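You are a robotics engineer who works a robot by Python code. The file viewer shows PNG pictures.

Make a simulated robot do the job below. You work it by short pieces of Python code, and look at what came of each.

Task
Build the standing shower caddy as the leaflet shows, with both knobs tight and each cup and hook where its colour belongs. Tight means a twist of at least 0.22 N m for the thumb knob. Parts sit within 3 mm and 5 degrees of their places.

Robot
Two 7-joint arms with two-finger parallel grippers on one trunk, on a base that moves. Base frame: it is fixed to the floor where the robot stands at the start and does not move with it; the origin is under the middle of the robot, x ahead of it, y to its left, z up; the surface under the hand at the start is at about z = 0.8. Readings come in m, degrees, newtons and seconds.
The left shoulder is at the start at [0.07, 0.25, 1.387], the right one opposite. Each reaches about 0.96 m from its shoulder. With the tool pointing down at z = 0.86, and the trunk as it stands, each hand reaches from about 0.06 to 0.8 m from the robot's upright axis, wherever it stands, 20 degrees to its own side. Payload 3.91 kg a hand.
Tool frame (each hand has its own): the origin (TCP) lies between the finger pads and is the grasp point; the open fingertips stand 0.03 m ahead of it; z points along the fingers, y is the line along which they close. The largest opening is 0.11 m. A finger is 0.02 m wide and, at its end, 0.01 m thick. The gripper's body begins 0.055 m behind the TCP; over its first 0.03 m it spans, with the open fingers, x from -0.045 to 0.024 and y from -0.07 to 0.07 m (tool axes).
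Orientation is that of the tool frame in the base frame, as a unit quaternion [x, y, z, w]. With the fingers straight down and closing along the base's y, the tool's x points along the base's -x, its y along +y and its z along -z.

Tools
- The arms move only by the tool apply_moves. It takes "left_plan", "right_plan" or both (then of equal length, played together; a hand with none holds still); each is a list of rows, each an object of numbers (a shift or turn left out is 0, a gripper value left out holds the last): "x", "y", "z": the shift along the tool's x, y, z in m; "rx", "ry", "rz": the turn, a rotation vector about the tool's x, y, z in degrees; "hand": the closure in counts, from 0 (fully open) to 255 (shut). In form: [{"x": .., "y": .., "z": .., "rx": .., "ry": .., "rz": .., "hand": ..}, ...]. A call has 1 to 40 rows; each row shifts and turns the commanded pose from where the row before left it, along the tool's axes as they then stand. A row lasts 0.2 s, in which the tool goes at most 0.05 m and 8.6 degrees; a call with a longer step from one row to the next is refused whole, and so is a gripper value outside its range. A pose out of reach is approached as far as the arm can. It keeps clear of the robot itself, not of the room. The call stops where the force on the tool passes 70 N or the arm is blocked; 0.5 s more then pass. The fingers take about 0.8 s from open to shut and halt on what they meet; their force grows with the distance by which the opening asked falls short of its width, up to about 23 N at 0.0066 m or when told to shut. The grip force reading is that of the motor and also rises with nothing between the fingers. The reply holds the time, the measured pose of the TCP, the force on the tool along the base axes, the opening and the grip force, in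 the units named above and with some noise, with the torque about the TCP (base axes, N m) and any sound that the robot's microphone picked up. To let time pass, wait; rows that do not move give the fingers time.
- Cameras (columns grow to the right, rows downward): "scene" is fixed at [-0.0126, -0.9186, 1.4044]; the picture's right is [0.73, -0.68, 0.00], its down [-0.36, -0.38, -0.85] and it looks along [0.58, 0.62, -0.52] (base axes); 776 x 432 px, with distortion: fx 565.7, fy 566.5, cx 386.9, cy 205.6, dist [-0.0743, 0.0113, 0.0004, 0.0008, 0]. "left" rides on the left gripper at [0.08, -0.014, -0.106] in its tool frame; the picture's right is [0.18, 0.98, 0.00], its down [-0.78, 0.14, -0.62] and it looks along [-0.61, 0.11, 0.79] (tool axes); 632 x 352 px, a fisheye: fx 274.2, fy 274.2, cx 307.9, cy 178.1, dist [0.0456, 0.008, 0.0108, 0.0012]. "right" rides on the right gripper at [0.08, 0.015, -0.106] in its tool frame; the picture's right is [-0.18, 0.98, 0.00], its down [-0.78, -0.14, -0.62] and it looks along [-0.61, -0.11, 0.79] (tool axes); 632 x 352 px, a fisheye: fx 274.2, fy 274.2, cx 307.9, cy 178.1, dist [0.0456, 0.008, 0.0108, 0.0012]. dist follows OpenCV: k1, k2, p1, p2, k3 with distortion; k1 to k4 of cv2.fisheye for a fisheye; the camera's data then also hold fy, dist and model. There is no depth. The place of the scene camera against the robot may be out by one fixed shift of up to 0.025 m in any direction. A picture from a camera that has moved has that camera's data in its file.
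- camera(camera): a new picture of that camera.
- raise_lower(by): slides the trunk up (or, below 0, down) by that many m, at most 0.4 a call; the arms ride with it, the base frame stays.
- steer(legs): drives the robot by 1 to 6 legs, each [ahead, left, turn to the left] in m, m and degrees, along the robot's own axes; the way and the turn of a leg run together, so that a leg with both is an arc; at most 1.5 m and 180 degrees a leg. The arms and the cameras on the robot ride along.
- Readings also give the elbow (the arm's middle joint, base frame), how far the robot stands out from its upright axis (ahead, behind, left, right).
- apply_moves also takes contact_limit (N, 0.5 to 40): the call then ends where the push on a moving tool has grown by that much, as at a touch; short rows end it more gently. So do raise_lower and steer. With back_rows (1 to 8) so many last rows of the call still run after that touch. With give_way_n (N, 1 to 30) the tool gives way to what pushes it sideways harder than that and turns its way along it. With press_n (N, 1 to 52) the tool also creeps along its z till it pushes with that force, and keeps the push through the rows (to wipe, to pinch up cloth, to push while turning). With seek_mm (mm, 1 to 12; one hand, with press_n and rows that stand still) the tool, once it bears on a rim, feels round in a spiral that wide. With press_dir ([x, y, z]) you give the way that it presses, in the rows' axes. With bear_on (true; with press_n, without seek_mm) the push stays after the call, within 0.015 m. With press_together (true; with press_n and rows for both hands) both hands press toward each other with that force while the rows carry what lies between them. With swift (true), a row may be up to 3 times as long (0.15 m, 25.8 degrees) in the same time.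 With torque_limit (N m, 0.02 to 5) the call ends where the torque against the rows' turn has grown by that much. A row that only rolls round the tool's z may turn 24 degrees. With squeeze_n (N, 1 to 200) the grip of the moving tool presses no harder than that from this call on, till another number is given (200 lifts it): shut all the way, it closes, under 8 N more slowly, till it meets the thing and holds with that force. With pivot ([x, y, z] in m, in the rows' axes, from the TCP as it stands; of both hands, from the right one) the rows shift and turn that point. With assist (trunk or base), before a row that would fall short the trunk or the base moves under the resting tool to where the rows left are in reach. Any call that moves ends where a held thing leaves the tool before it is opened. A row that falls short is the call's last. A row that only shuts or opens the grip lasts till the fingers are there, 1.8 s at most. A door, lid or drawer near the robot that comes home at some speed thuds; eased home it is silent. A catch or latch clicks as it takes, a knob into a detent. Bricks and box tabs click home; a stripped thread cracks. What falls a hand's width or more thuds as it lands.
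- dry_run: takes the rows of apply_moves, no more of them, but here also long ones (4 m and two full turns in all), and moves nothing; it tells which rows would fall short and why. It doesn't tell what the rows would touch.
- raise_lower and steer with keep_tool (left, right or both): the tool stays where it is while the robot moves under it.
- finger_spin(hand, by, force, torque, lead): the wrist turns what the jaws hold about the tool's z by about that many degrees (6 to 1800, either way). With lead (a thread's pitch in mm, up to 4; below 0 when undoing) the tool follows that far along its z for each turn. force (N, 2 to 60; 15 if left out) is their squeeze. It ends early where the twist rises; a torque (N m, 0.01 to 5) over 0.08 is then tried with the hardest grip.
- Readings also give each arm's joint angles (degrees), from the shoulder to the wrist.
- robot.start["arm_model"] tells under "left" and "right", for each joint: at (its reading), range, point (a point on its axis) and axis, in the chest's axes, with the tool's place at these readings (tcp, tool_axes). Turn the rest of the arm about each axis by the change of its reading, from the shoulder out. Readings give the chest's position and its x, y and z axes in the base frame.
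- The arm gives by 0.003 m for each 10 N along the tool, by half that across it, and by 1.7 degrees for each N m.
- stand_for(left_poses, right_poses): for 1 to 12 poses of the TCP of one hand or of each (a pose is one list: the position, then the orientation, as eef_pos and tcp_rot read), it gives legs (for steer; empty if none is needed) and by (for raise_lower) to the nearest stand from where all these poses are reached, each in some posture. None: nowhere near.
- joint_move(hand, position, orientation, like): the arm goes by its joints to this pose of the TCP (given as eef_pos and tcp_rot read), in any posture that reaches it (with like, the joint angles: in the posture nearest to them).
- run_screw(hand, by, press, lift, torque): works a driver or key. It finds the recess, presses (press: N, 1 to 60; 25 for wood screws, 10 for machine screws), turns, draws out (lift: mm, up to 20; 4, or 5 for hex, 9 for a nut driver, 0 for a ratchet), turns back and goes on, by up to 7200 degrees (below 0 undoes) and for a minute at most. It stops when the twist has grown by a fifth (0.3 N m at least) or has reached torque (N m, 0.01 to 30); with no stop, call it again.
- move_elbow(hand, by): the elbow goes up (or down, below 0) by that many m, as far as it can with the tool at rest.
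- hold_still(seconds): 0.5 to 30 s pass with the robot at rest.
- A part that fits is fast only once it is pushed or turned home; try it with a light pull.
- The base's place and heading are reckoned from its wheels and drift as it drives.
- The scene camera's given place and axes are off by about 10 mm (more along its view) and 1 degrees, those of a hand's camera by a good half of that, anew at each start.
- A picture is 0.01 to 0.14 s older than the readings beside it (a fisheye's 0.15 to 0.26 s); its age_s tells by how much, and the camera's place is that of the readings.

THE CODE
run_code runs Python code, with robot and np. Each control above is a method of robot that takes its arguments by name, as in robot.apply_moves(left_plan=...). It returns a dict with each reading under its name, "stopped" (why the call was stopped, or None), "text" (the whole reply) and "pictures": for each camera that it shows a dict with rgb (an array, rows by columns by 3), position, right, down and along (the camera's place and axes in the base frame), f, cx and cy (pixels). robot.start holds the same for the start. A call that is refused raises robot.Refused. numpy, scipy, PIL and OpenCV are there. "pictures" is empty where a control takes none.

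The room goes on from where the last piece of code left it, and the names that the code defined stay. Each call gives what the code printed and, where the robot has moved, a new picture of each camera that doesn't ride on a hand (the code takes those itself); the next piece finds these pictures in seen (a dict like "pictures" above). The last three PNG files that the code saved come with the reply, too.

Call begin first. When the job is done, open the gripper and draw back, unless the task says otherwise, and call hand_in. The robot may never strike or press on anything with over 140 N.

Request:
begin()

```text
The code runs in /workdir/runs/start0.
t: 0.0
left_eef_pos: [0.7243, 0.2497, 1.0148]
left_tcp_rot: [0.0, 1.0, 0.0, -0.002]
left_wrist_force: [-0.7, -0.2, -0.9]
left_ft_torque: [-0.05, 0.0, 0.03]
left_width: 0.1102
left_gripper_force: 0.1
left_joint angles: [46.9, 13.8, -24.3, 64.3, 27.6, -104.4, 15.4]
left_elbow: [0.3691, 0.337, 1.1331]
right_eef_pos: [0.5012, -0.0097, 1.1141]
right_tcp_rot: [0.0, 1.0, 0.0, -0.001]
right_wrist_force: [0.3, 0.1, 0.3]
right_ft_torque: [0.0, -0.02, -0.01]
right_width: 0.1099
right_gripper_force: 0.0
right_joint angles: [65.6, 19.6, -74.4, 106.2, -110.7, 102.4, -98.8]
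right_elbow: [0.4223, -0.3676, 1.2336]
trunk travel left (down, up): [-0.822, 0.118]
robot x, y, heading: [-0.0006, -0.0004, 0.1]
stands out: [0.773, 0.29, 0.414, 0.436]
chest position: [0.0066, 0.0006, 1.387]
chest axes: [[1.0, 0.0, -0.0044], [0.0, 1.0, -0.0004], [0.0044, 0.0004, 1.0]]
at 0 s; pictures: scene
```

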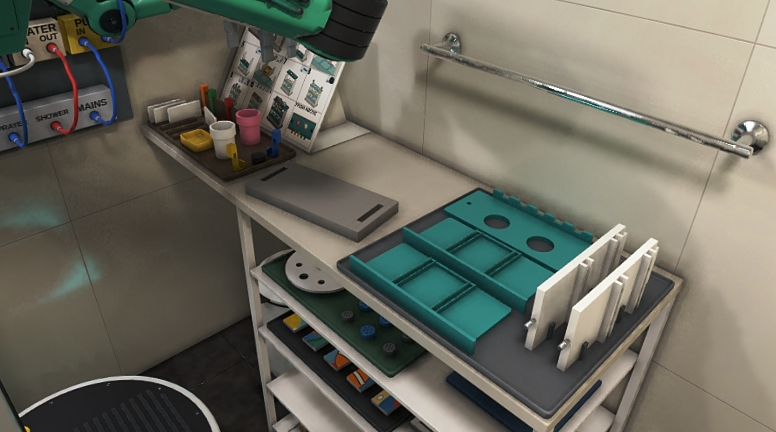

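```python
from PIL import Image
import cv2, json
print(robot.start.keys())
print(json.dumps(robot.start['arm_model'],default=lambda o:o.tolist())[:3000])
def save(p,name,s=1):
    im=Image.fromarray(p['rgb'])
    if s!=1: im=im.resize((int(im.width*s),int(im.height*s)),Image.LANCZOS)
    im.save(name)
for c in ['left','right','scene']:
    r=robot.camera(camera=c)
    p=r['pictures'][c]
    print({k:v for k,v in p.items() if k!='rgb'})
    save(p,c+'.png',2)
print(r['text'])
```

```text
dict_keys(['stopped', 'text', 't', 'left_eef_pos', 'left_tcp_rot', 'left_wrist_force', 'left_ft_torque', 'left_width', 'left_gripper_force', 'left_joint angles', 'left_elbow', 'right_eef_pos', 'right_tcp_rot', 'right_wrist_force', 'right_ft_torque', 'right_width', 'right_gripper_force', 'right_joint angles', 'right_elbow', 'trunk travel left (down, up)', 'robot x, y, heading', 'stands out', 'chest position', 'chest axes', 'pictures', 'arm_model'])
{"left": {"at": [46.89, 13.77, -24.3, 64.28, 27.56, -104.37, 15.37], "range": [[-66.0, 170.0], [-23.0, 147.0], [-147.0, 147.0], [2.0, 144.0], [-164.0, 164.0], [-115.0, 115.0], [-172.0, 172.0]], "point": [[0.0639, 0.1739, 0.0007], [0.0639, 0.2495, 0.0007], [0.1493, 0.2781, -0.0786], [0.3625, 0.3368, -0.2515], [0.4797, 0.3142, -0.2384], [0.7142, 0.2495, -0.1742], [0.7146, 0.2496, -0.2292]], "axis": [[0.0, -1.0, -0.0004], [0.6802, -0.0003, 0.733], [-0.712, -0.2383, 0.6605], [-0.1209, -0.885, -0.4496], [-0.9321, 0.2569, -0.2551], [-0.2651, -0.9642, -0.0025], [-0.0075, -0.0005, 1.0]], "slides": [false, false, false, false, false, false, false], "tcp": [0.7156, 0.2496, -0.3642], "tool_axes": [[-1.0, 0.0001, -0.0075], [0.0001, 1.0, 0.0005], [0.0075, 0.0005, -1.0]]}, "right": {"at": [65.6, 19.57, -74.44, 106.19, -110.74, 102.39, -98.82], "range": [[-66.0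, 170.0], [-23.0, 147.0], [-147.0, 147.0], [2.0, 144.0], [-164.0, 164.0], [-115.0, 115.0], [-172.0, 172.0]], "point": [[0.0639, -0.1749, 0.0006], [0.0639, -0.2505, 0.0005], [0.167, -0.2907, -0.0457], [0.4159, -0.3663, -0.1514], [0.4522, -0.2534, -0.1326], [0.4895, -0.0106, -0.0782], [0.49, -0.0105, -0.1332]], "axis": [[0.0, -1.0, -0.0004], [-0.409, 0.0003, -0.9125], [0.8598, -0.3348, -0.3855], [0.312, -0.2531, 0.9157], [0.1483, 0.965, 0.2162], [-0.9881, 0.1536, -0.0076], [0.0077, 0.0005, -1.0]], "slides": [false, false, false, false, false, false, false], "tcp": [0.491, -0.0105, -0.2682], "tool_axes": [[-1.0, 0.0002, -0.0077], [0.0002, 1.0, 0.0005], [0.0077, 0.0005, -1.0]]}}
{'position': array([0.6451, 0.2352, 1.1221]), 'right': array([-0.1767,  0.9843, -0.0012]), 'down': array([0.7769, 0.1402, 0.6138]), 'along': array([ 0.6042,  0.1075, -0.7895]), 'f': 274.2, 'cx': 307.9, 'cy': 178.1, 'fy': 274.2, 'dist': array([0.0456, 0.008 , 0.0108, 0.0012]), 'model': 'fisheye', 'age_s': 0.224}
{'position': array([0.421 , 0.0039, 1.2205]), 'right': array([ 1.777e-01,  9.841e-01, -8.000e-04]), 'down': array([ 0.7765, -0.1398,  0.6144]), 'along': array([ 0.6045, -0.1097, -0.7891]), 'f': 274.2, 'cx': 307.9, 'cy': 178.1, 'fy': 274.2, 'dist': array([0.0456, 0.008 , 0.0108, 0.0012]), 'model': 'fisheye', 'age_s': 0.197}
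{'position': array([-0.0126, -0.9186,  1.4044]), 'right': array([ 0.7314, -0.682 ,  0.    ]), 'down': array([-0.3565, -0.3823, -0.8525]), 'along': array([ 0.5814,  0.6235, -0.5228]), 'f': 565.7, 'cx': 386.9, 'cy': 205.6, 'fy': 566.5, 'dist': array([-0.0743,  0.0113,  0.0004,  0.0008,  0.    ]), 'model': 'radial', 'age_s': 0.053}
taken
at 0 s; pictures: left.png, right.png, scene.png
```

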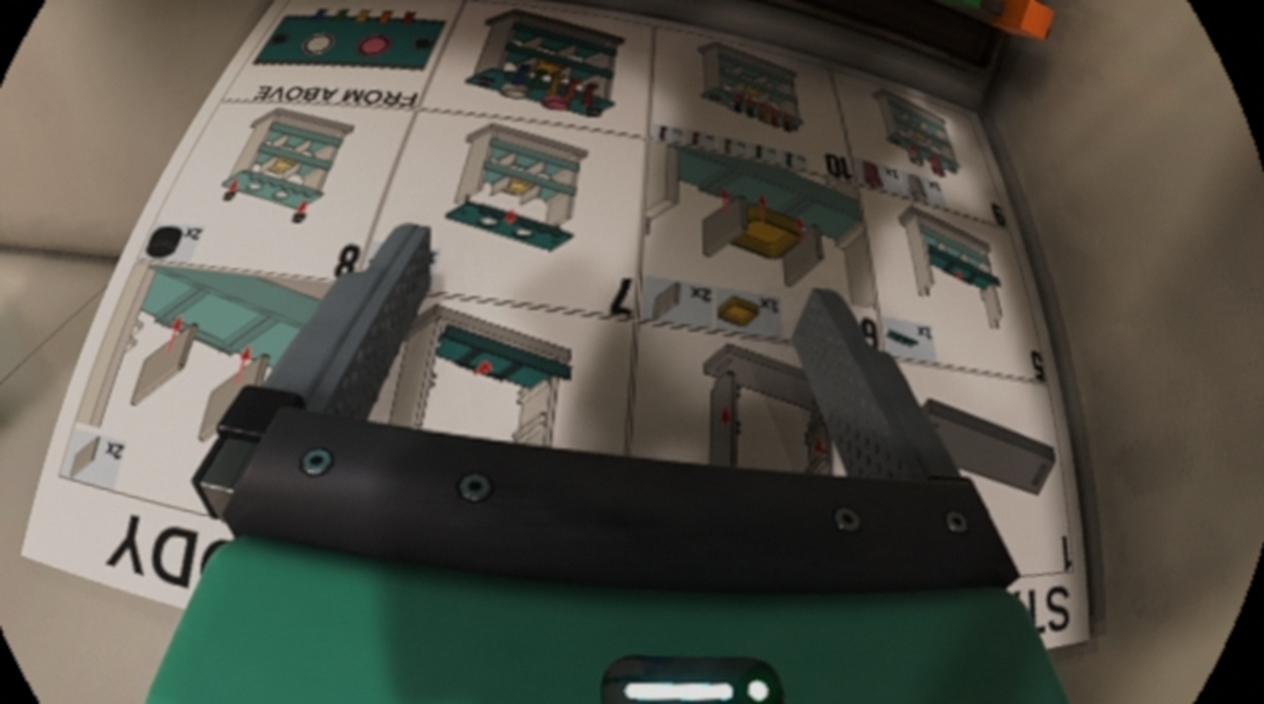

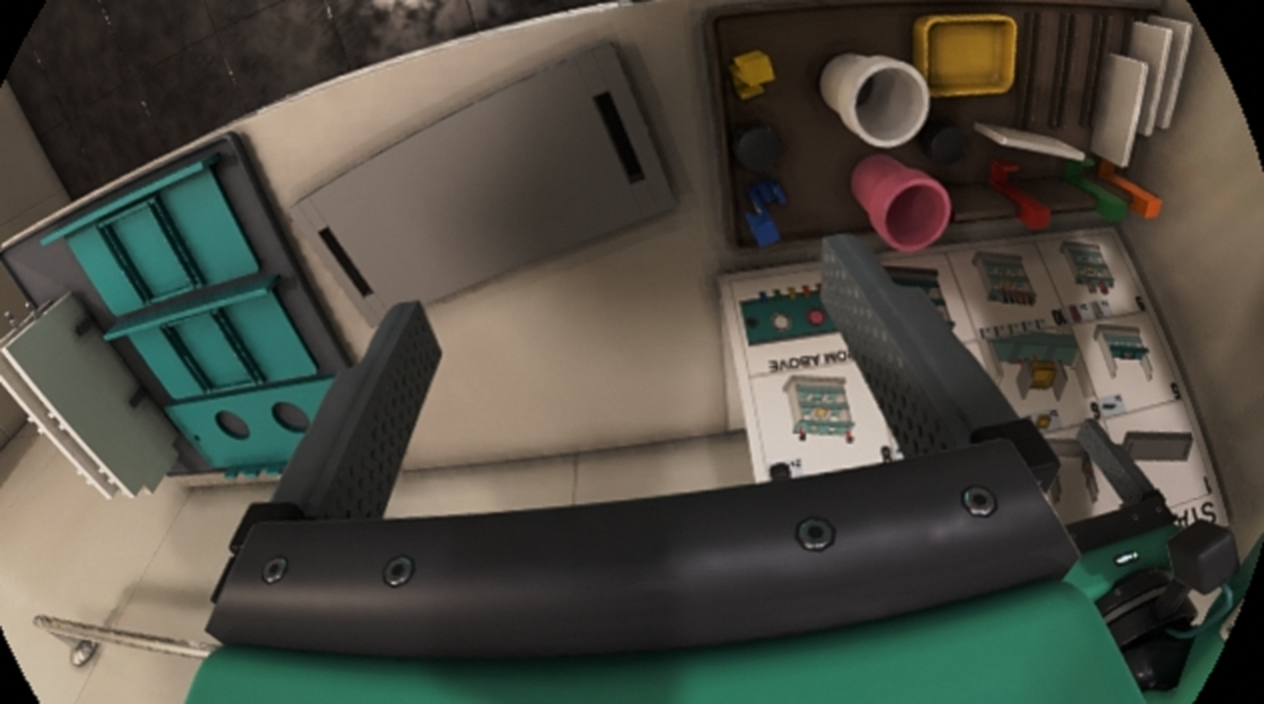

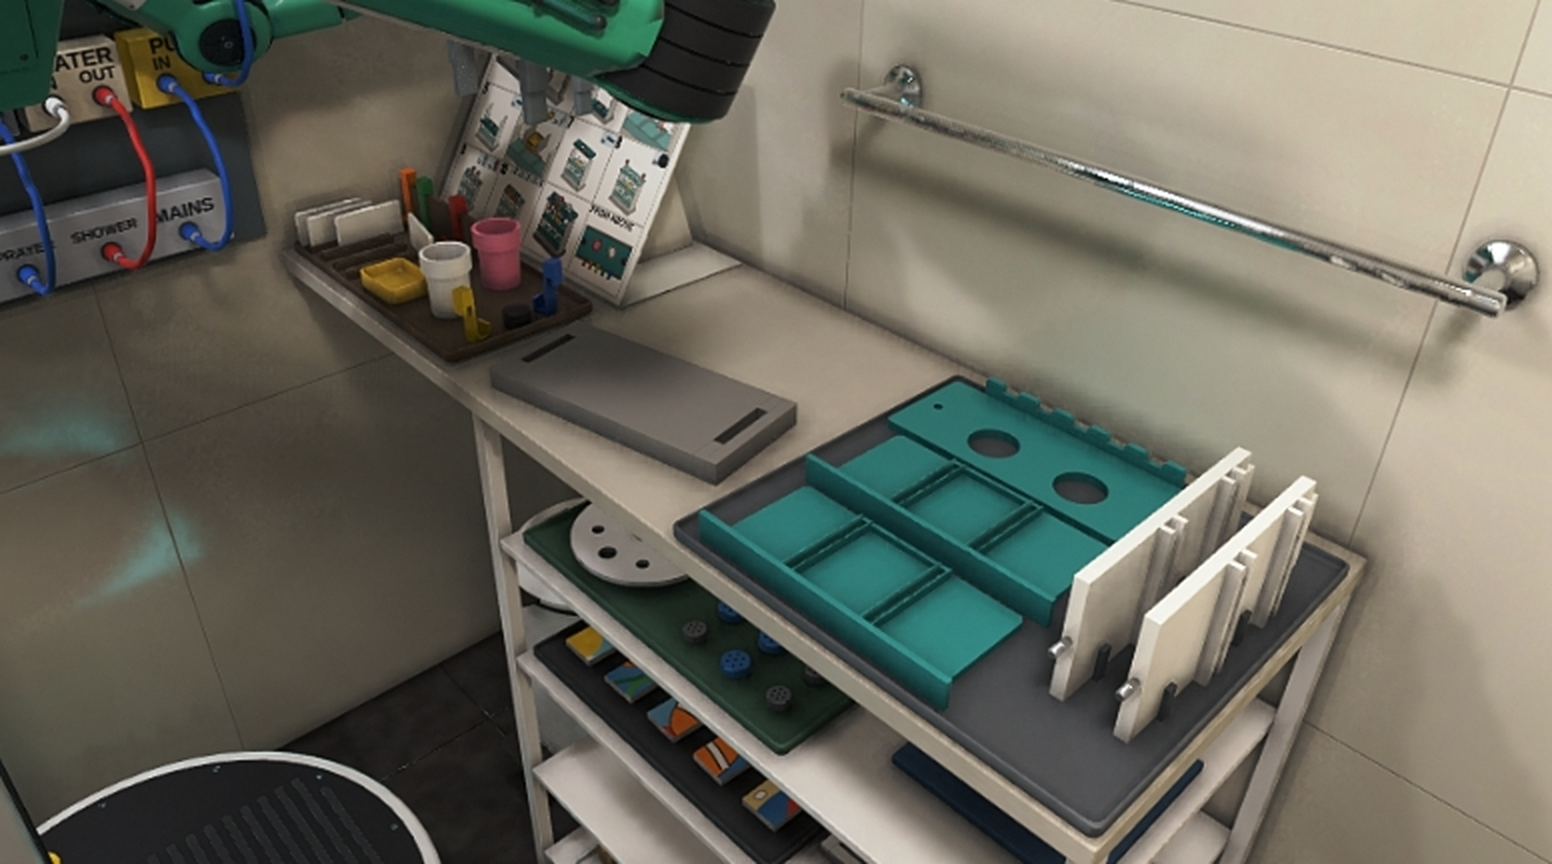

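```python
lib = r'''
import numpy as np, cv2, json, time
from PIL import Image, ImageDraw
from scipy.spatial.transform import Rotation as Rot, Slerp
np.set_printoptions(precision=4,suppress=True,linewidth=160)
S={'last':None}
def upd(r):
    if r is not None and 'left_eef_pos' in r: S['last']=r
    return r
def pose(h,r=None):
    r=r or S['last']
    return np.array(r[h+'_eef_pos'],float), Rot.from_quat(r[h+'_tcp_rot'])
def save(p,name,s=2,flip=None):
    a=p['rgb'] if isinstance(p,dict) else p
    im=Image.fromarray(np.asarray(a))
    if flip: im=im.rotate(180)
    if s!=1: im=im.resize((int(im.width*s),int(im.height*s)),Image.LANCZOS)
    im.save(name)
def cam(c):
    return robot.camera(camera=c)['pictures'][c]
def KD(p):
    K=np.array([[p['f'],0,p['cx']],[0,p['fy'],p['cy']],[0,0,1.]])
    return K,np.array(p['dist'],float)
def camR(p):
    M=np.array([p['right'],p['down'],p['along']],float).T
    u,_,vt=np.linalg.svd(M); return u@vt
def ray(p,uv):
    uv=np.array(uv,float).reshape(-1,1,2); K,D=KD(p)
    if p['model']=='fisheye':
        x=(uv[:,0,0]-K[0,2])/K[0,0]; y=(uv[:,0,1]-K[1,2])/K[1,1]
        td=np.hypot(x,y); t=td.copy()
        for i in range(20):
            f=t*(1+D[0]*t**2+D[1]*t**4+D[2]*t**6+D[3]*t**8)-td
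            g=1+3*D[0]*t**2+5*D[1]*t**4+7*D[2]*t**6+9*D[3]*t**8
            t=t-f/g
        s=np.sin(t)/np.maximum(td,1e-9)
        d=np.c_[x*s,y*s,np.cos(t)]
    else:
        n=cv2.undistortPoints(uv,K,D).reshape(-1,2); d=np.c_[n,np.ones(len(n))]
    d=d/np.linalg.norm(d,axis=1,keepdims=True)
    return d@camR(p).T
def onz(p,uv,z):
    d=ray(p,uv); o=np.array(p['position']); t=(z-o[2])/d[:,2]
    return (o+d*t[:,None]).squeeze()
def onplane(p,uv,p0,n):
    d=ray(p,uv); o=np.array(p['position']); n=np.array(n,float); t=((np.array(p0)-o)@n)/(d@n)
    return (o+d*t[:,None]).squeeze()
def proj(p,X):
    X=np.array(X,float).reshape(-1,3); c=(X-p['position'])@camR(p); K,D=KD(p)
    if p['model']=='fisheye':
        r=np.hypot(c[:,0],c[:,1]); t=np.arctan2(r,c[:,2])
        td=t*(1+D[0]*t**2+D[1]*t**4+D[2]*t**6+D[3]*t**8)
        s=td/np.maximum(r,1e-9)
        return np.c_[K[0,0]*c[:,0]*s+K[0,2],K[1,1]*c[:,1]*s+K[1,2]]
    uv,_=cv2.projectPoints(c,np.zeros(3),np.zeros(3),K,D); return uv.reshape(-1,2)
def tri(obs):
    A=np.zeros((3,3));b=np.zeros(3)
    for p,uv in obs:
        d=ray(p,uv)[0]; M=np.eye(3)-np.outer(d,d); A+=M; b+=M@np.array(p['position'])
    X=np.linalg.solve(A,b)
    err=[np.linalg.norm(proj(p,X)[0]-np.array(uv)) for p,uv in obs]
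    return X,np.round(err,1)
def warp(p,origin,ex,ey,w,h,res):
    # plane picture: pixel (i,j) -> origin+ex*i*res+ey*j*res
    W=int(round(w/res));H=int(round(h/res))
    I,J=np.meshgrid(np.arange(W),np.arange(H))
    X=np.array(origin)+I[...,None]*res*np.array(ex,float)+J[...,None]*res*np.array(ey,float)
    uv=proj(p,X.reshape(-1,3)).reshape(H,W,2).astype(np.float32)
    return cv2.remap(np.asarray(p['rgb']),uv[...,0],uv[...,1],cv2.INTER_CUBIC)
def topview(p,x0,x1,y0,y1,z,res=0.0005,grid=0.02,name=None,gain=1.0,marks=None):
    # up = +x, left = +y
    a=warp(p,[x1,y1,z],[0,-1,0],[-1,0,0],y1-y0,x1-x0,res)
    a=np.clip(a.astype(float)*gain,0,255).astype(np.uint8)
    im=Image.fromarray(a); d=ImageDraw.Draw(im)
    if grid:
        for x in np.arange(np.ceil(x0/grid)*grid,x1,grid):
            j=(x1-x)/res; d.line([0,j,8,j],fill=(255,255,0)); d.text((10,j-5),'%.3f'%x,fill=(255,255,0))
            for y in np.arange(np.ceil(y0/grid)*grid,y1,grid):
                i=(y1-y)/res; d.line([i-2,j,i+2,j],fill=(255,255,0)); d.line([i,j-2,i,j+2],fill=(255,255,0))
        for y in np.arange(np.ceil(y0/grid)*grid,y1,grid):
            i=(y1-y)/res; d.line([i,0,i,8],fill=(255,255,0)); d.text((i-14,10),'%.3f'%y,fill=(255,255,0))
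    if marks is not None:
        for m in marks:
            i=(y1-m[1])/res;j=(x1-m[0])/res; d.ellipse([i-3,j-3,i+3,j+3],outline=(255,0,0))
    if name: im.save(name)
    return im
def look(p,target,up=(0,0,1),fov=60,W=1000,H=700):
    o=np.array(p['position']); z=np.array(target,float)-o; z/=np.linalg.norm(z)
    x=np.cross(z,up); x/=np.linalg.norm(x); y=np.cross(z,x)
    f=W/2/np.tan(np.radians(fov/2))
    a=warp(p,o+z*f-x*W/2-y*H/2,x,y,W,H,1.0)
    return dict(rgb=a,position=o,right=x,down=y,along=z,f=f,fy=f,cx=W/2,cy=H/2,dist=np.zeros(5),model='radial')
def crop(p,u0,v0,u1,v1,name,s=4,gain=1.0,step=10,pts=None):
    a=np.asarray(p['rgb'])[v0:v1,u0:u1]
    a=np.clip(a.astype(float)*gain,0,255).astype(np.uint8)
    im=Image.fromarray(a).resize(((u1-u0)*s,(v1-v0)*s),Image.BICUBIC); d=ImageDraw.Draw(im)
    if step:
        for u in range((u0//step+1)*step,u1,step):
            i=(u-u0+.5)*s; d.line([i,0,i,6],fill=(255,255,0))
            if u%(2*step)==0: d.text((i-8,8),str(u),fill=(255,255,0))
        for v in range((v0//step+1)*step,v1,step):
            j=(v-v0+.5)*s; d.line([0,j,6,j],fill=(255,255,0))
            if v%(2*step)==0: d.text((8,j-5),str(v),fill=(255,255,0))
    if pts is not None:
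        for u,v in pts:
            i=(u-u0+.5)*s;j=(v-v0+.5)*s; d.ellipse([i-2,j-2,i+2,j+2],outline=(255,0,0))
    im.save(name); return im
def Rzy(z,y):
    z=np.array(z,float);z/=np.linalg.norm(z);y=np.array(y,float);y=y-z*(y@z);y/=np.linalg.norm(y)
    return Rot.from_matrix(np.c_[np.cross(y,z),y,z])
def Rzx(z,x):
    z=np.array(z,float);z/=np.linalg.norm(z);x=np.array(x,float);x=x-z*(x@z);x/=np.linalg.norm(x)
    return Rot.from_matrix(np.c_[x,np.cross(z,x),z])
DOWN=Rot.from_quat([0,1,0,0])
def RZ(a): return Rot.from_euler('z',a,degrees=True)
def RY(a): return Rot.from_euler('y',a,degrees=True)
def RX(a): return Rot.from_euler('x',a,degrees=True)
def mkrows(p0,R0,way,step=0.04,astep=7.5,nmin=1):
    rows=[]
    for p1,R1 in way:
        p1=np.array(p1,float); rv=(R0.inv()*R1).as_rotvec()
        n=max(nmin,int(np.ceil(np.linalg.norm(p1-p0)/step)),int(np.ceil(np.degrees(np.linalg.norm(rv))/astep)))
        dR=Rot.from_rotvec(rv/n); R=R0
        for i in range(n):
            d=R.inv().apply((p1-p0)/n); q=np.degrees(rv/n)
            rows.append(dict(x=float(d[0]),y=float(d[1]),z=float(d[2]),rx=float(q[0]),ry=float(q[1]),rz=float(q[2])))
            R=R*dR
        p0,R0=p1,R1
    return rows
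def brief(r,h):
    p,R=pose(h,r)
    print(h,'t',r.get('t'),'p',p,'z',R.apply([0,0,1]).round(3),'y',R.apply([0,1,0]).round(3),'F',r.get(h+'_wrist_force'),'T',r.get(h+'_ft_torque'),'w',r.get(h+'_width'),'gf',r.get(h+'_gripper_force'),'STOP:' ,r.get('stopped'))
def extra(r):
    keys=('t:','left_','right_','trunk','robot x','stands','chest')
    L=[l for l in r['text'].split('\n') if not l.startswith(keys) and not l.startswith('at ')]
    if L: print('   >>',' | '.join(L))
def act(h,rows,quiet=False,**kw):
    r=None
    for i in range(0,len(rows),40):
        r=upd(robot.apply_moves(**{h+'_plan':rows[i:i+40]},**kw))
        if r['stopped']: break
    if not quiet or r['stopped']: brief(r,h); extra(r)
    return r
def go(h,p=None,R=None,step=0.04,astep=7.5,hand=None,quiet=False,way=None,tail=0,**kw):
    p0,R0=pose(h)
    if way is None: way=[(p0 if p is None else p, R0 if R is None else R)]
    rows=mkrows(p0,R0,way,step,astep)
    if hand is not None: rows[0]['hand']=hand
    rows+= [{} for _ in range(tail)]
    return act(h,rows,quiet,**kw)
def dry(h,way,p0=None,R0=None):
    a,b=pose(h); rows=mkrows(a,b,way,10,170)
    r=robot.dry_run(**{h+'_plan':rows}); print(r['text']); return r
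def grip(h,c,**kw):
    return act(h,[{'hand':int(c)},{},{}],**kw)
def W2C(w): return int(round(255*(1-w/0.11)))
'''
open('/workdir/lib.py','w').write(lib)
exec(lib)
upd(robot.start)
sc=cam('scene'); L=cam('left'); Rr=cam('right')
print(onz(sc,[[245,185],[358,231],[398,203],[290,163],[340,262],[546,417],[672,282],[476,187],[140,125],[683,279]],0.8))
print(onz(Rr,[[146,104],[307,21],[338,104]],0.82))
topview(Rr,0.3,0.9,-0.65,0.4,0.8,res=0.0008,grid=0.05,name='a.png',gain=1.3)
topview(sc,0.3,0.9,-0.7,0.4,0.8,res=0.0008,grid=0.05,name='b.png')
```

```text
[[ 0.4915  0.0767  0.8   ]
 [ 0.5563 -0.2278  0.8   ]
 [ 0.6833 -0.2058  0.8   ]
 [ 0.6237  0.0959  0.8   ]
 [ 0.4699 -0.2801  0.8   ]
 [ 0.4555 -0.7157  0.8   ]
 [ 0.8451 -0.7101  0.8   ]
 [ 0.853  -0.2729  0.8   ]
 [ 0.454   0.567   0.8   ]
 [ 0.8672 -0.7201  0.8   ]]
[[ 0.5219 -0.2943  0.82  ]
 [ 0.4593 -0.0046  0.82  ]
 [ 0.5919  0.0205  0.82  ]]
at 0 s; pictures: a.png, b.png
```

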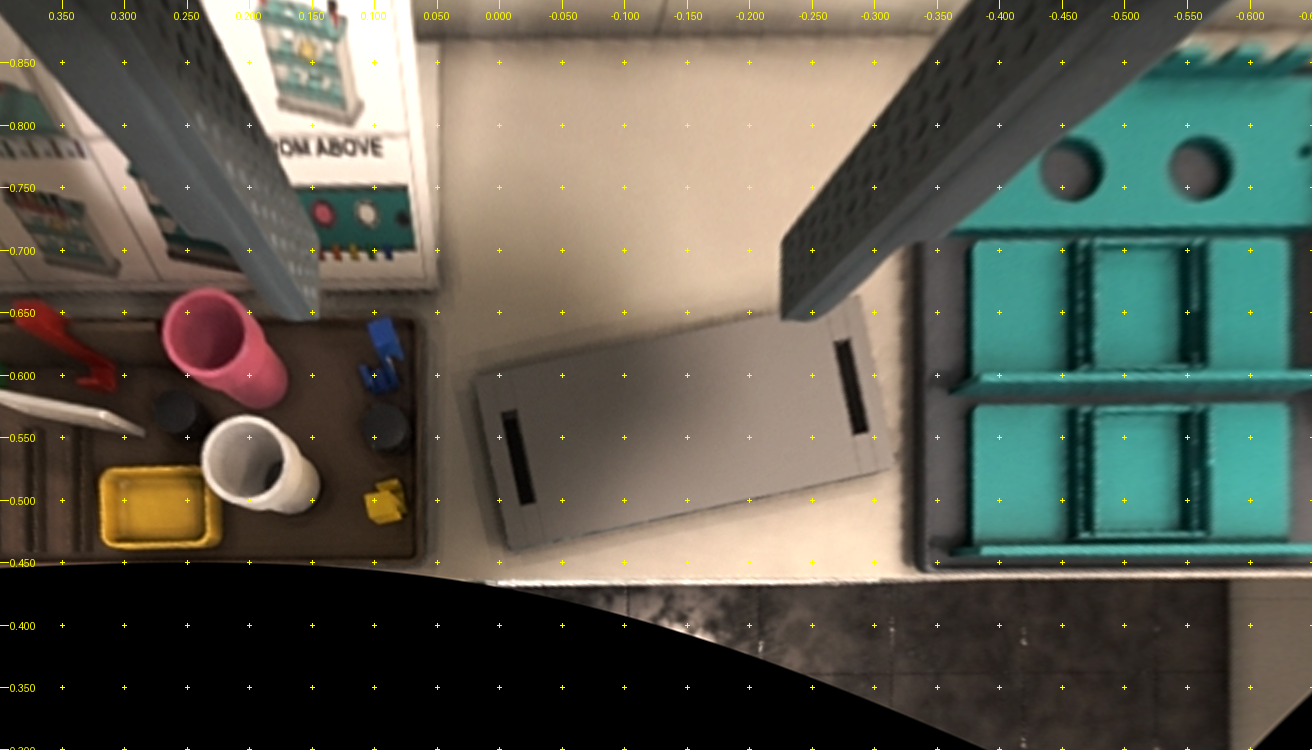

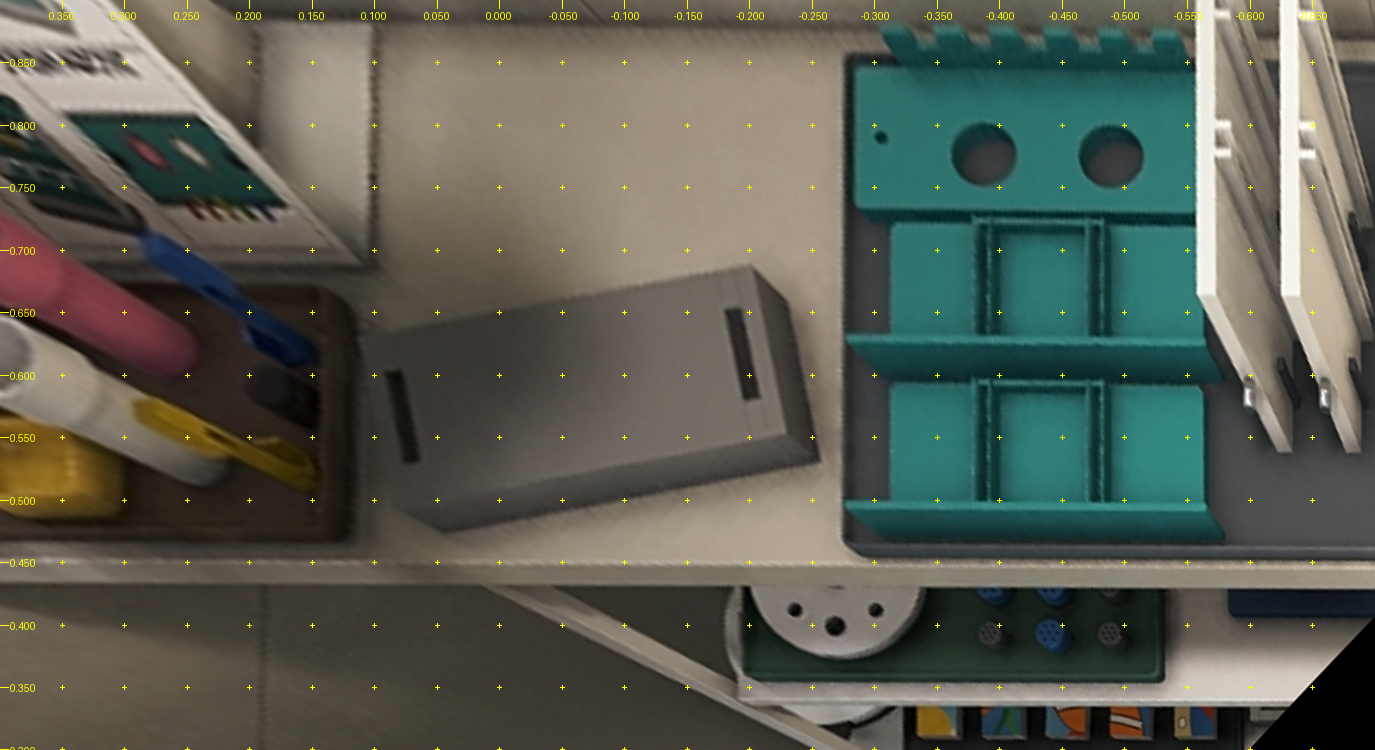

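```python
go('right',[0.48,-0.25,1.13])
Rl=RY(-35)*DOWN
print(Rl.apply([0,0,1]))
go('left',way=[([0.62,0.25,1.09],DOWN),([0.58,0.25,1.07],Rl)])
L=cam('left'); print(L['position'],L['along'])
save(L,'a.png',2,flip=True)
```

```text
right t 2.6 p [ 0.478  -0.2517  1.131 ] z [-0.002  0.    -1.   ] y [0. 1. 0.] F [-0.2, 0.4, 1.0] T [0.01, -0.04, 0.01] w 0.1099 gf 0.0 STOP: None
   >> right joints allow a turn about the tool's z of: [290.0, -50.0]
[ 0.5736  0.     -0.8192]
left t 3.6 p [0.6959 0.2474 1.0375] z [ 0.006 -0.    -1.   ] y [0.002 1.    0.   ] F [0.0, -0.6, 0.8] T [0.04, 0.0, 0.0] w 0.1102 gf 0.1 STOP: stopped in row 3 (left hand): the arm was blocked; the commanded pose is now the measured one
   >> left joints allow a turn about the tool's z of: [210.0, -190.0] | the left forearm leant on something, up to 20 N | stops so far: 1 | stopped in row 3 (left hand): the arm was blocked; the commanded pose is now the measured one
[0.6159 0.2323 1.1429] [ 0.6099  0.1069 -0.7853]
at 4 s; pictures: scene, a.png
```

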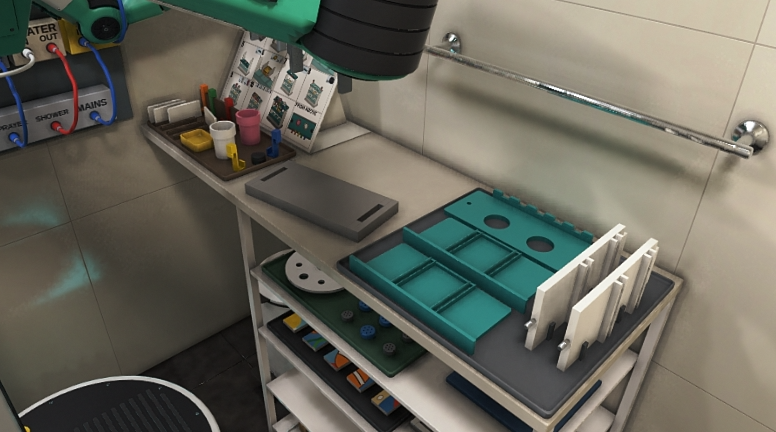

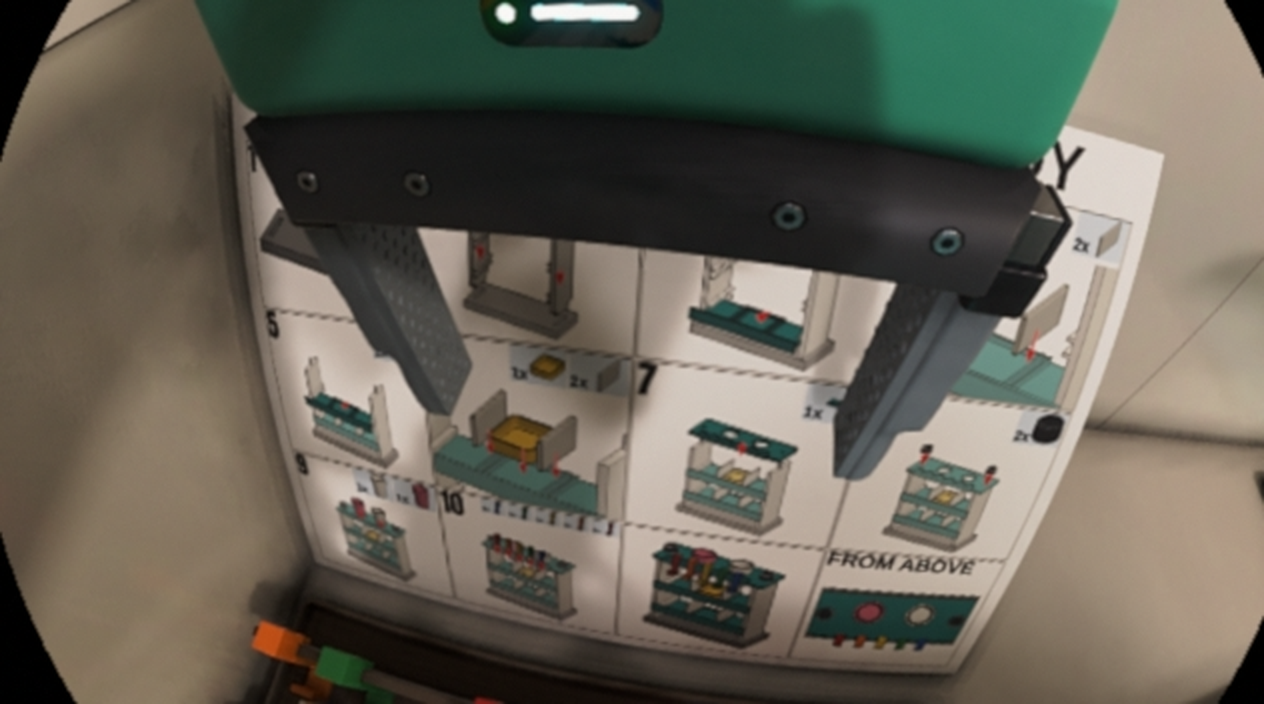

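```python
print(S['last']['text'])
Rr=cam('right'); save(Rr,'a.png',2,flip=True)
sc=cam('scene'); crop(sc,0,0,330,200,'b.png',4)
```

```text
t: 3.6
left_eef_pos: [0.6959, 0.2474, 1.0375]
left_tcp_rot: [0.001, 1.0, 0.0, 0.003]
left_wrist_force: [0.0, -0.6, 0.8]
left_ft_torque: [0.04, 0.0, 0.0]
left_width: 0.1102
left_gripper_force: 0.1
left_joint angles: [43.8, 15.4, -23.2, 73.9, 28.4, -109.7, 17.8]
left_elbow: [0.3515, 0.3503, 1.1198]
right_eef_pos: [0.4781, -0.2519, 1.1308]
right_tcp_rot: [0.0, 1.0, 0.0, -0.001]
right_wrist_force: [0.6, 0.7, 0.1]
right_ft_torque: [0.02, 0.01, -0.01]
right_width: 0.1099
right_gripper_force: 0.0
right_joint angles: [65.7, 56.1, -71.6, 122.1, -102.5, 95.2, -116.8]
right_elbow: [0.2918, -0.5701, 1.295]
left joints allow a turn about the tool's z of: [210.0, -190.0]
the left forearm leant on something, up to 20 N
trunk travel left (down, up): [-0.822, 0.118]
robot x, y, heading: [-0.0006, -0.0004, 0.1]
stands out: [0.746, 0.29, 0.424, 0.649]
chest position: [0.0052, -0.0019, 1.3865]
chest axes: [[1.0, 0.0001, -0.0039], [-0.0001, 1.0, 0.001], [0.0039, -0.001, 1.0]]
stops so far: 1
stopped in row 3 (left hand): the arm was blocked; the commanded pose is now the measured one
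at 4 s; pictures: a.png, b.png
```

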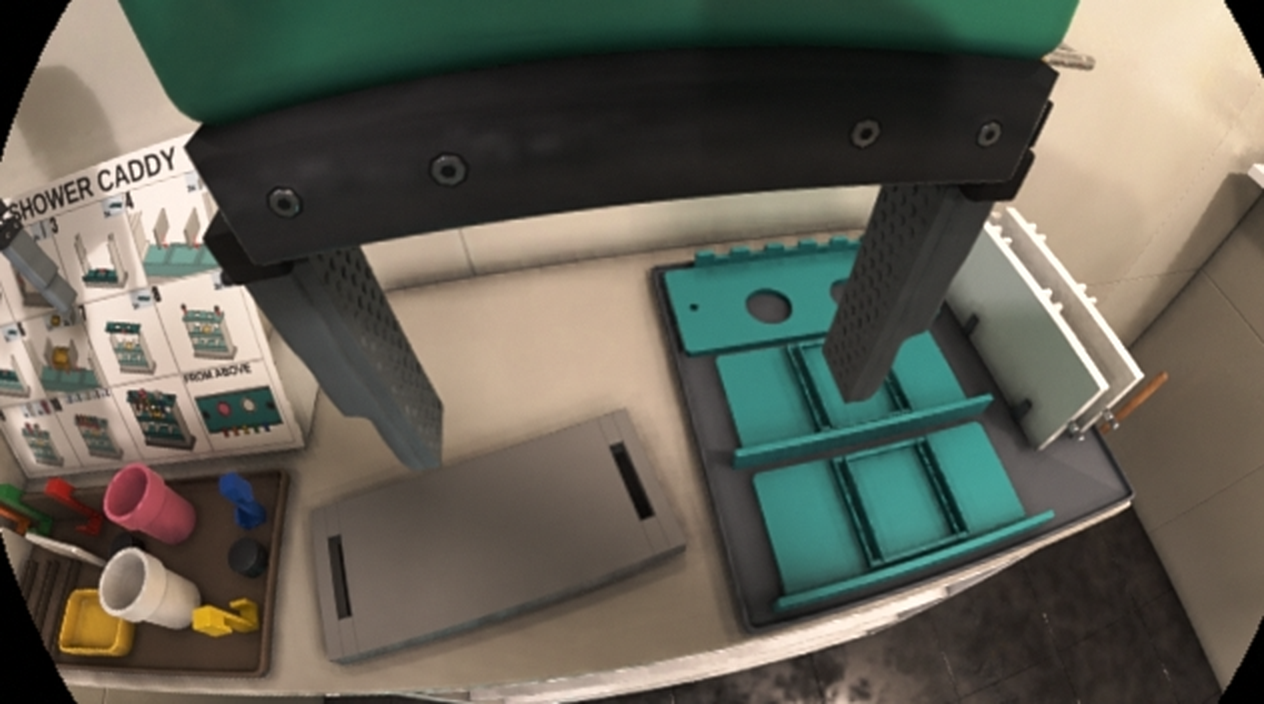

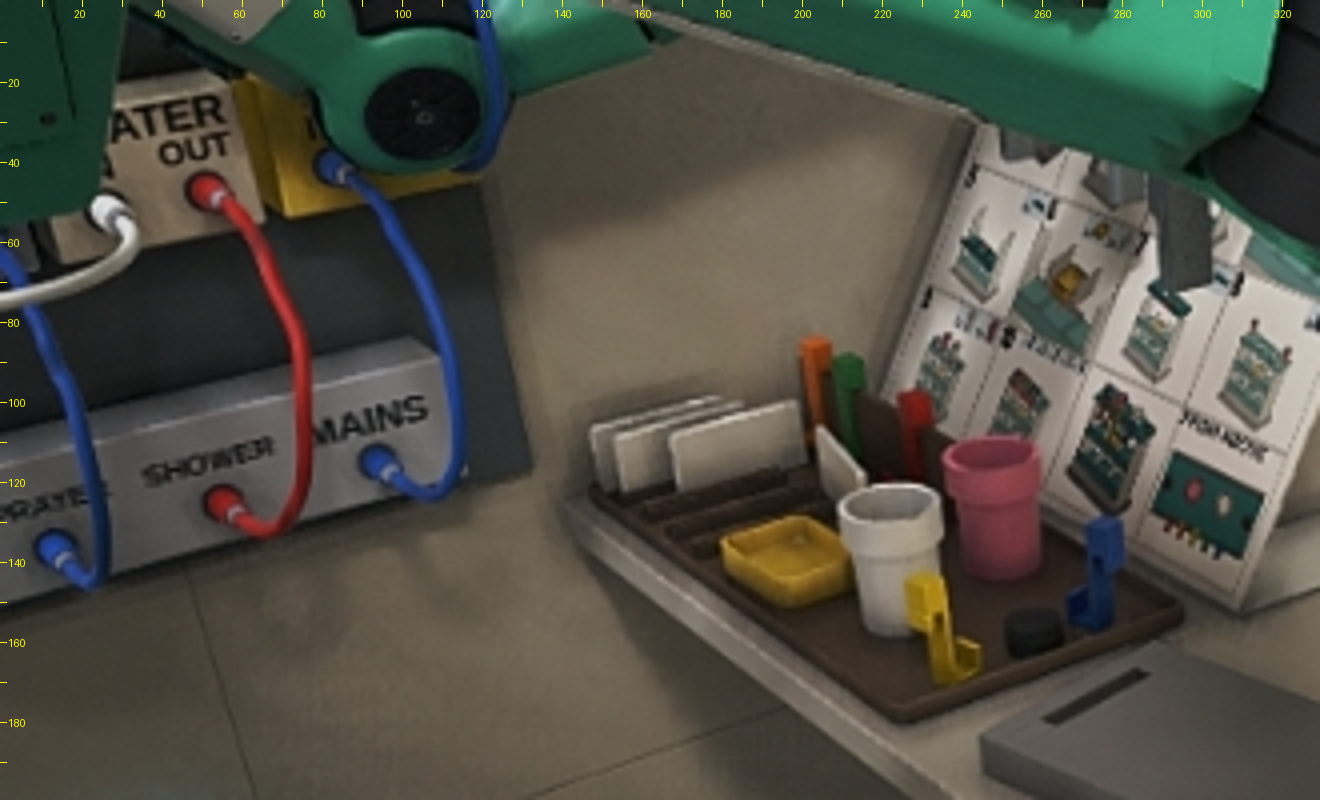

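```python
r=upd(robot.steer(legs=[[0,-0.06,0]])); print(r['text'])
Rr=cam('right')
v=look(Rr,[0.5,-0.95,0.8],fov=80); save(v,'a.png',1)
sc=cam('scene'); crop(sc,0,0,330,200,'b.png',4)
```

```text
t: 5.2
left_eef_pos: [0.6963, 0.1853, 1.0383]
left_tcp_rot: [0.002, 1.0, 0.0, 0.003]
left_wrist_force: [0.0, 0.6, 0.5]
left_ft_torque: [0.03, 0.02, 0.01]
left_width: 0.1102
left_gripper_force: 0.1
left_joint angles: [43.8, 15.4, -23.2, 73.9, 28.4, -109.8, 17.9]
left_elbow: [0.353, 0.2865, 1.1183]
right_eef_pos: [0.4789, -0.3127, 1.1323]
right_tcp_rot: [0.001, 1.0, 0.0, -0.001]
right_wrist_force: [-0.2, 0.0, 0.3]
right_ft_torque: [0.0, -0.01, 0.01]
right_width: 0.1099
right_gripper_force: 0.0
right_joint angles: [65.7, 56.1, -71.6, 122.1, -102.5, 95.2, -116.7]
right_elbow: [0.2888, -0.6324, 1.2924]
the left forearm leant on something, up to 4 N
trunk travel left (down, up): [-0.821, 0.119]
robot x, y, heading: [0.0007, -0.0592, -0.1]
stands out: [0.746, 0.29, 0.425, 0.649]
chest position: [0.0046, -0.0619, 1.3859]
chest axes: [[1.0, -0.0018, -0.0039], [0.0018, 1.0, 0.0008], [0.0039, -0.0008, 1.0]]
stops so far: 1
at 5 s; pictures: scene, a.png, b.png
```

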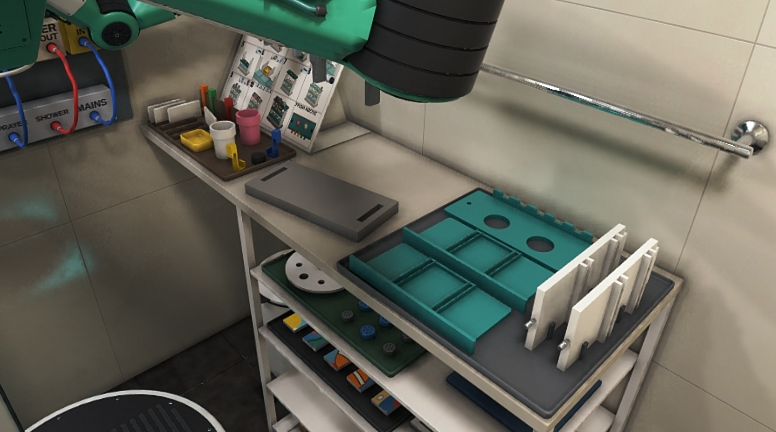

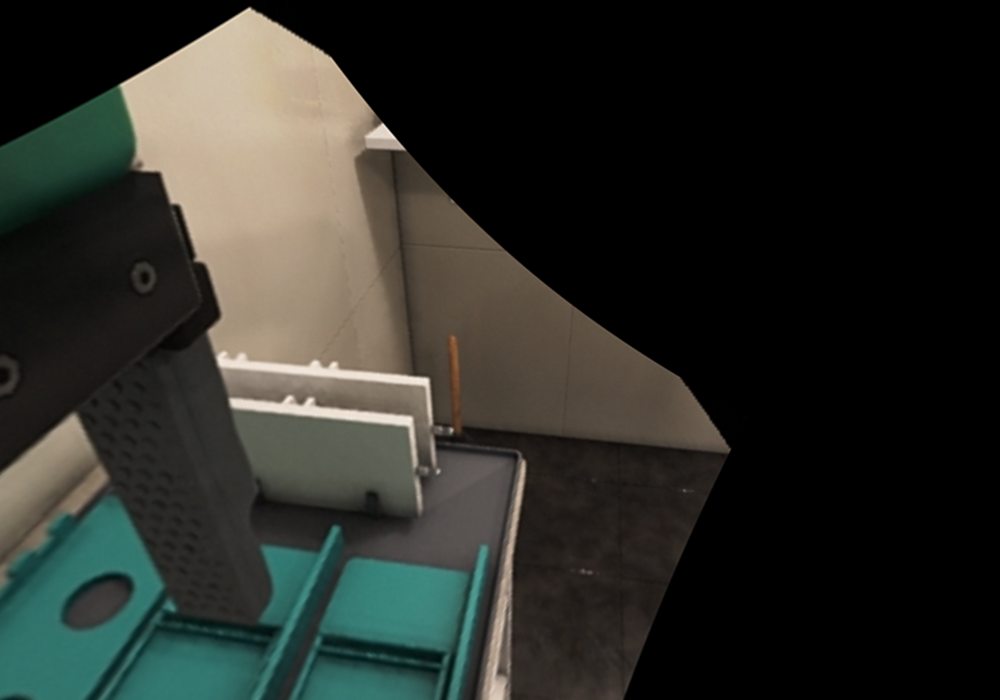

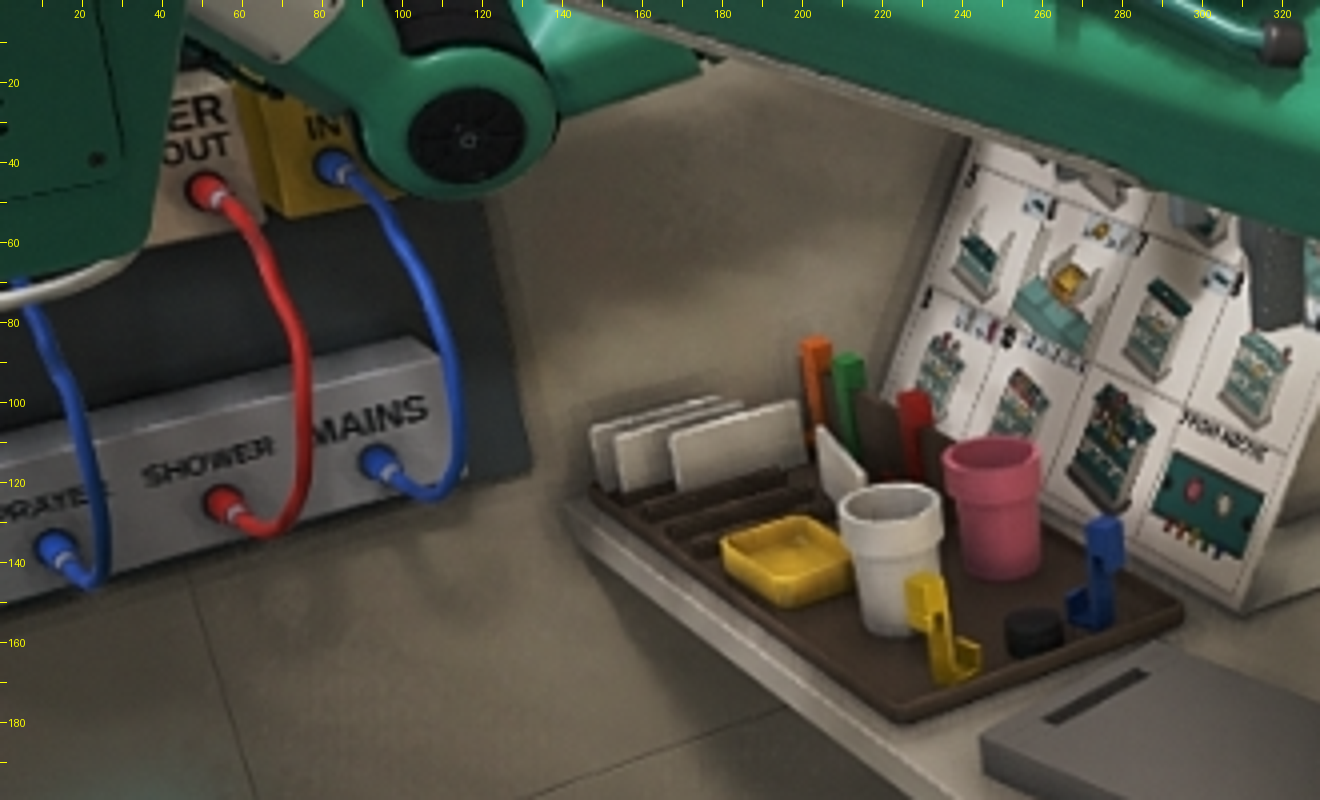

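```python
r=upd(robot.steer(legs=[[0,-0.14,0]])); print(r['robot x, y, heading'],r['left_elbow'],r['left_eef_pos']);extra(r)
r=go('left',[0.60,0.06,1.10],DOWN); print(r['left_elbow'],r['stands out'])
r=go('left',[0.58,0.10,1.08],RY(-35)*DOWN); print(r['left_elbow'],r['stands out'],r['left_joint angles'])
L=cam('left'); print(L['position'],L['along'])
save(L,'a.png',2,flip=True)
sc=cam('scene'); crop(sc,0,0,330,200,'b.png',4)
```

```text
[0.0009, -0.2003, -0.3] [0.3543, 0.1457, 1.12] [0.6968, 0.0438, 1.0393]
   >> stops so far: 1
left t 8.9 p [0.5964 0.0613 1.0994] z [ 0.004 -0.    -1.   ] y [0.004 1.    0.   ] F [-0.2, 1.1, -0.3] T [0.01, 0.0, 0.02] w 0.1102 gf 0.0 STOP: None
   >> left joints allow a turn about the tool's z of: [220.0, -130.0] | stops so far: 1
[0.3118, 0.2539, 1.1434] [0.653, 0.29, 0.543, 0.648]
left t 10.6 p [0.5826 0.0996 1.0807] z [ 0.569  0.005 -0.823] y [-0.005  1.     0.003] F [-0.4, 0.6, -0.2] T [0.0, 0.05, 0.02] w 0.1102 gf 0.1 STOP: None
   >> left joints allow a turn about the tool's z of: [240.0, -190.0] | stops so far: 1
[0.2022, 0.3358, 1.1395] [0.607, 0.29, 0.624, 0.648] [24.5, 47.4, -31.7, 118.5, 31.6, -81.5, 42.4]
[0.4557 0.0836 1.1218] [ 0.9464  0.1143 -0.3019]
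at 11 s; pictures: scene, a.png, b.png
```

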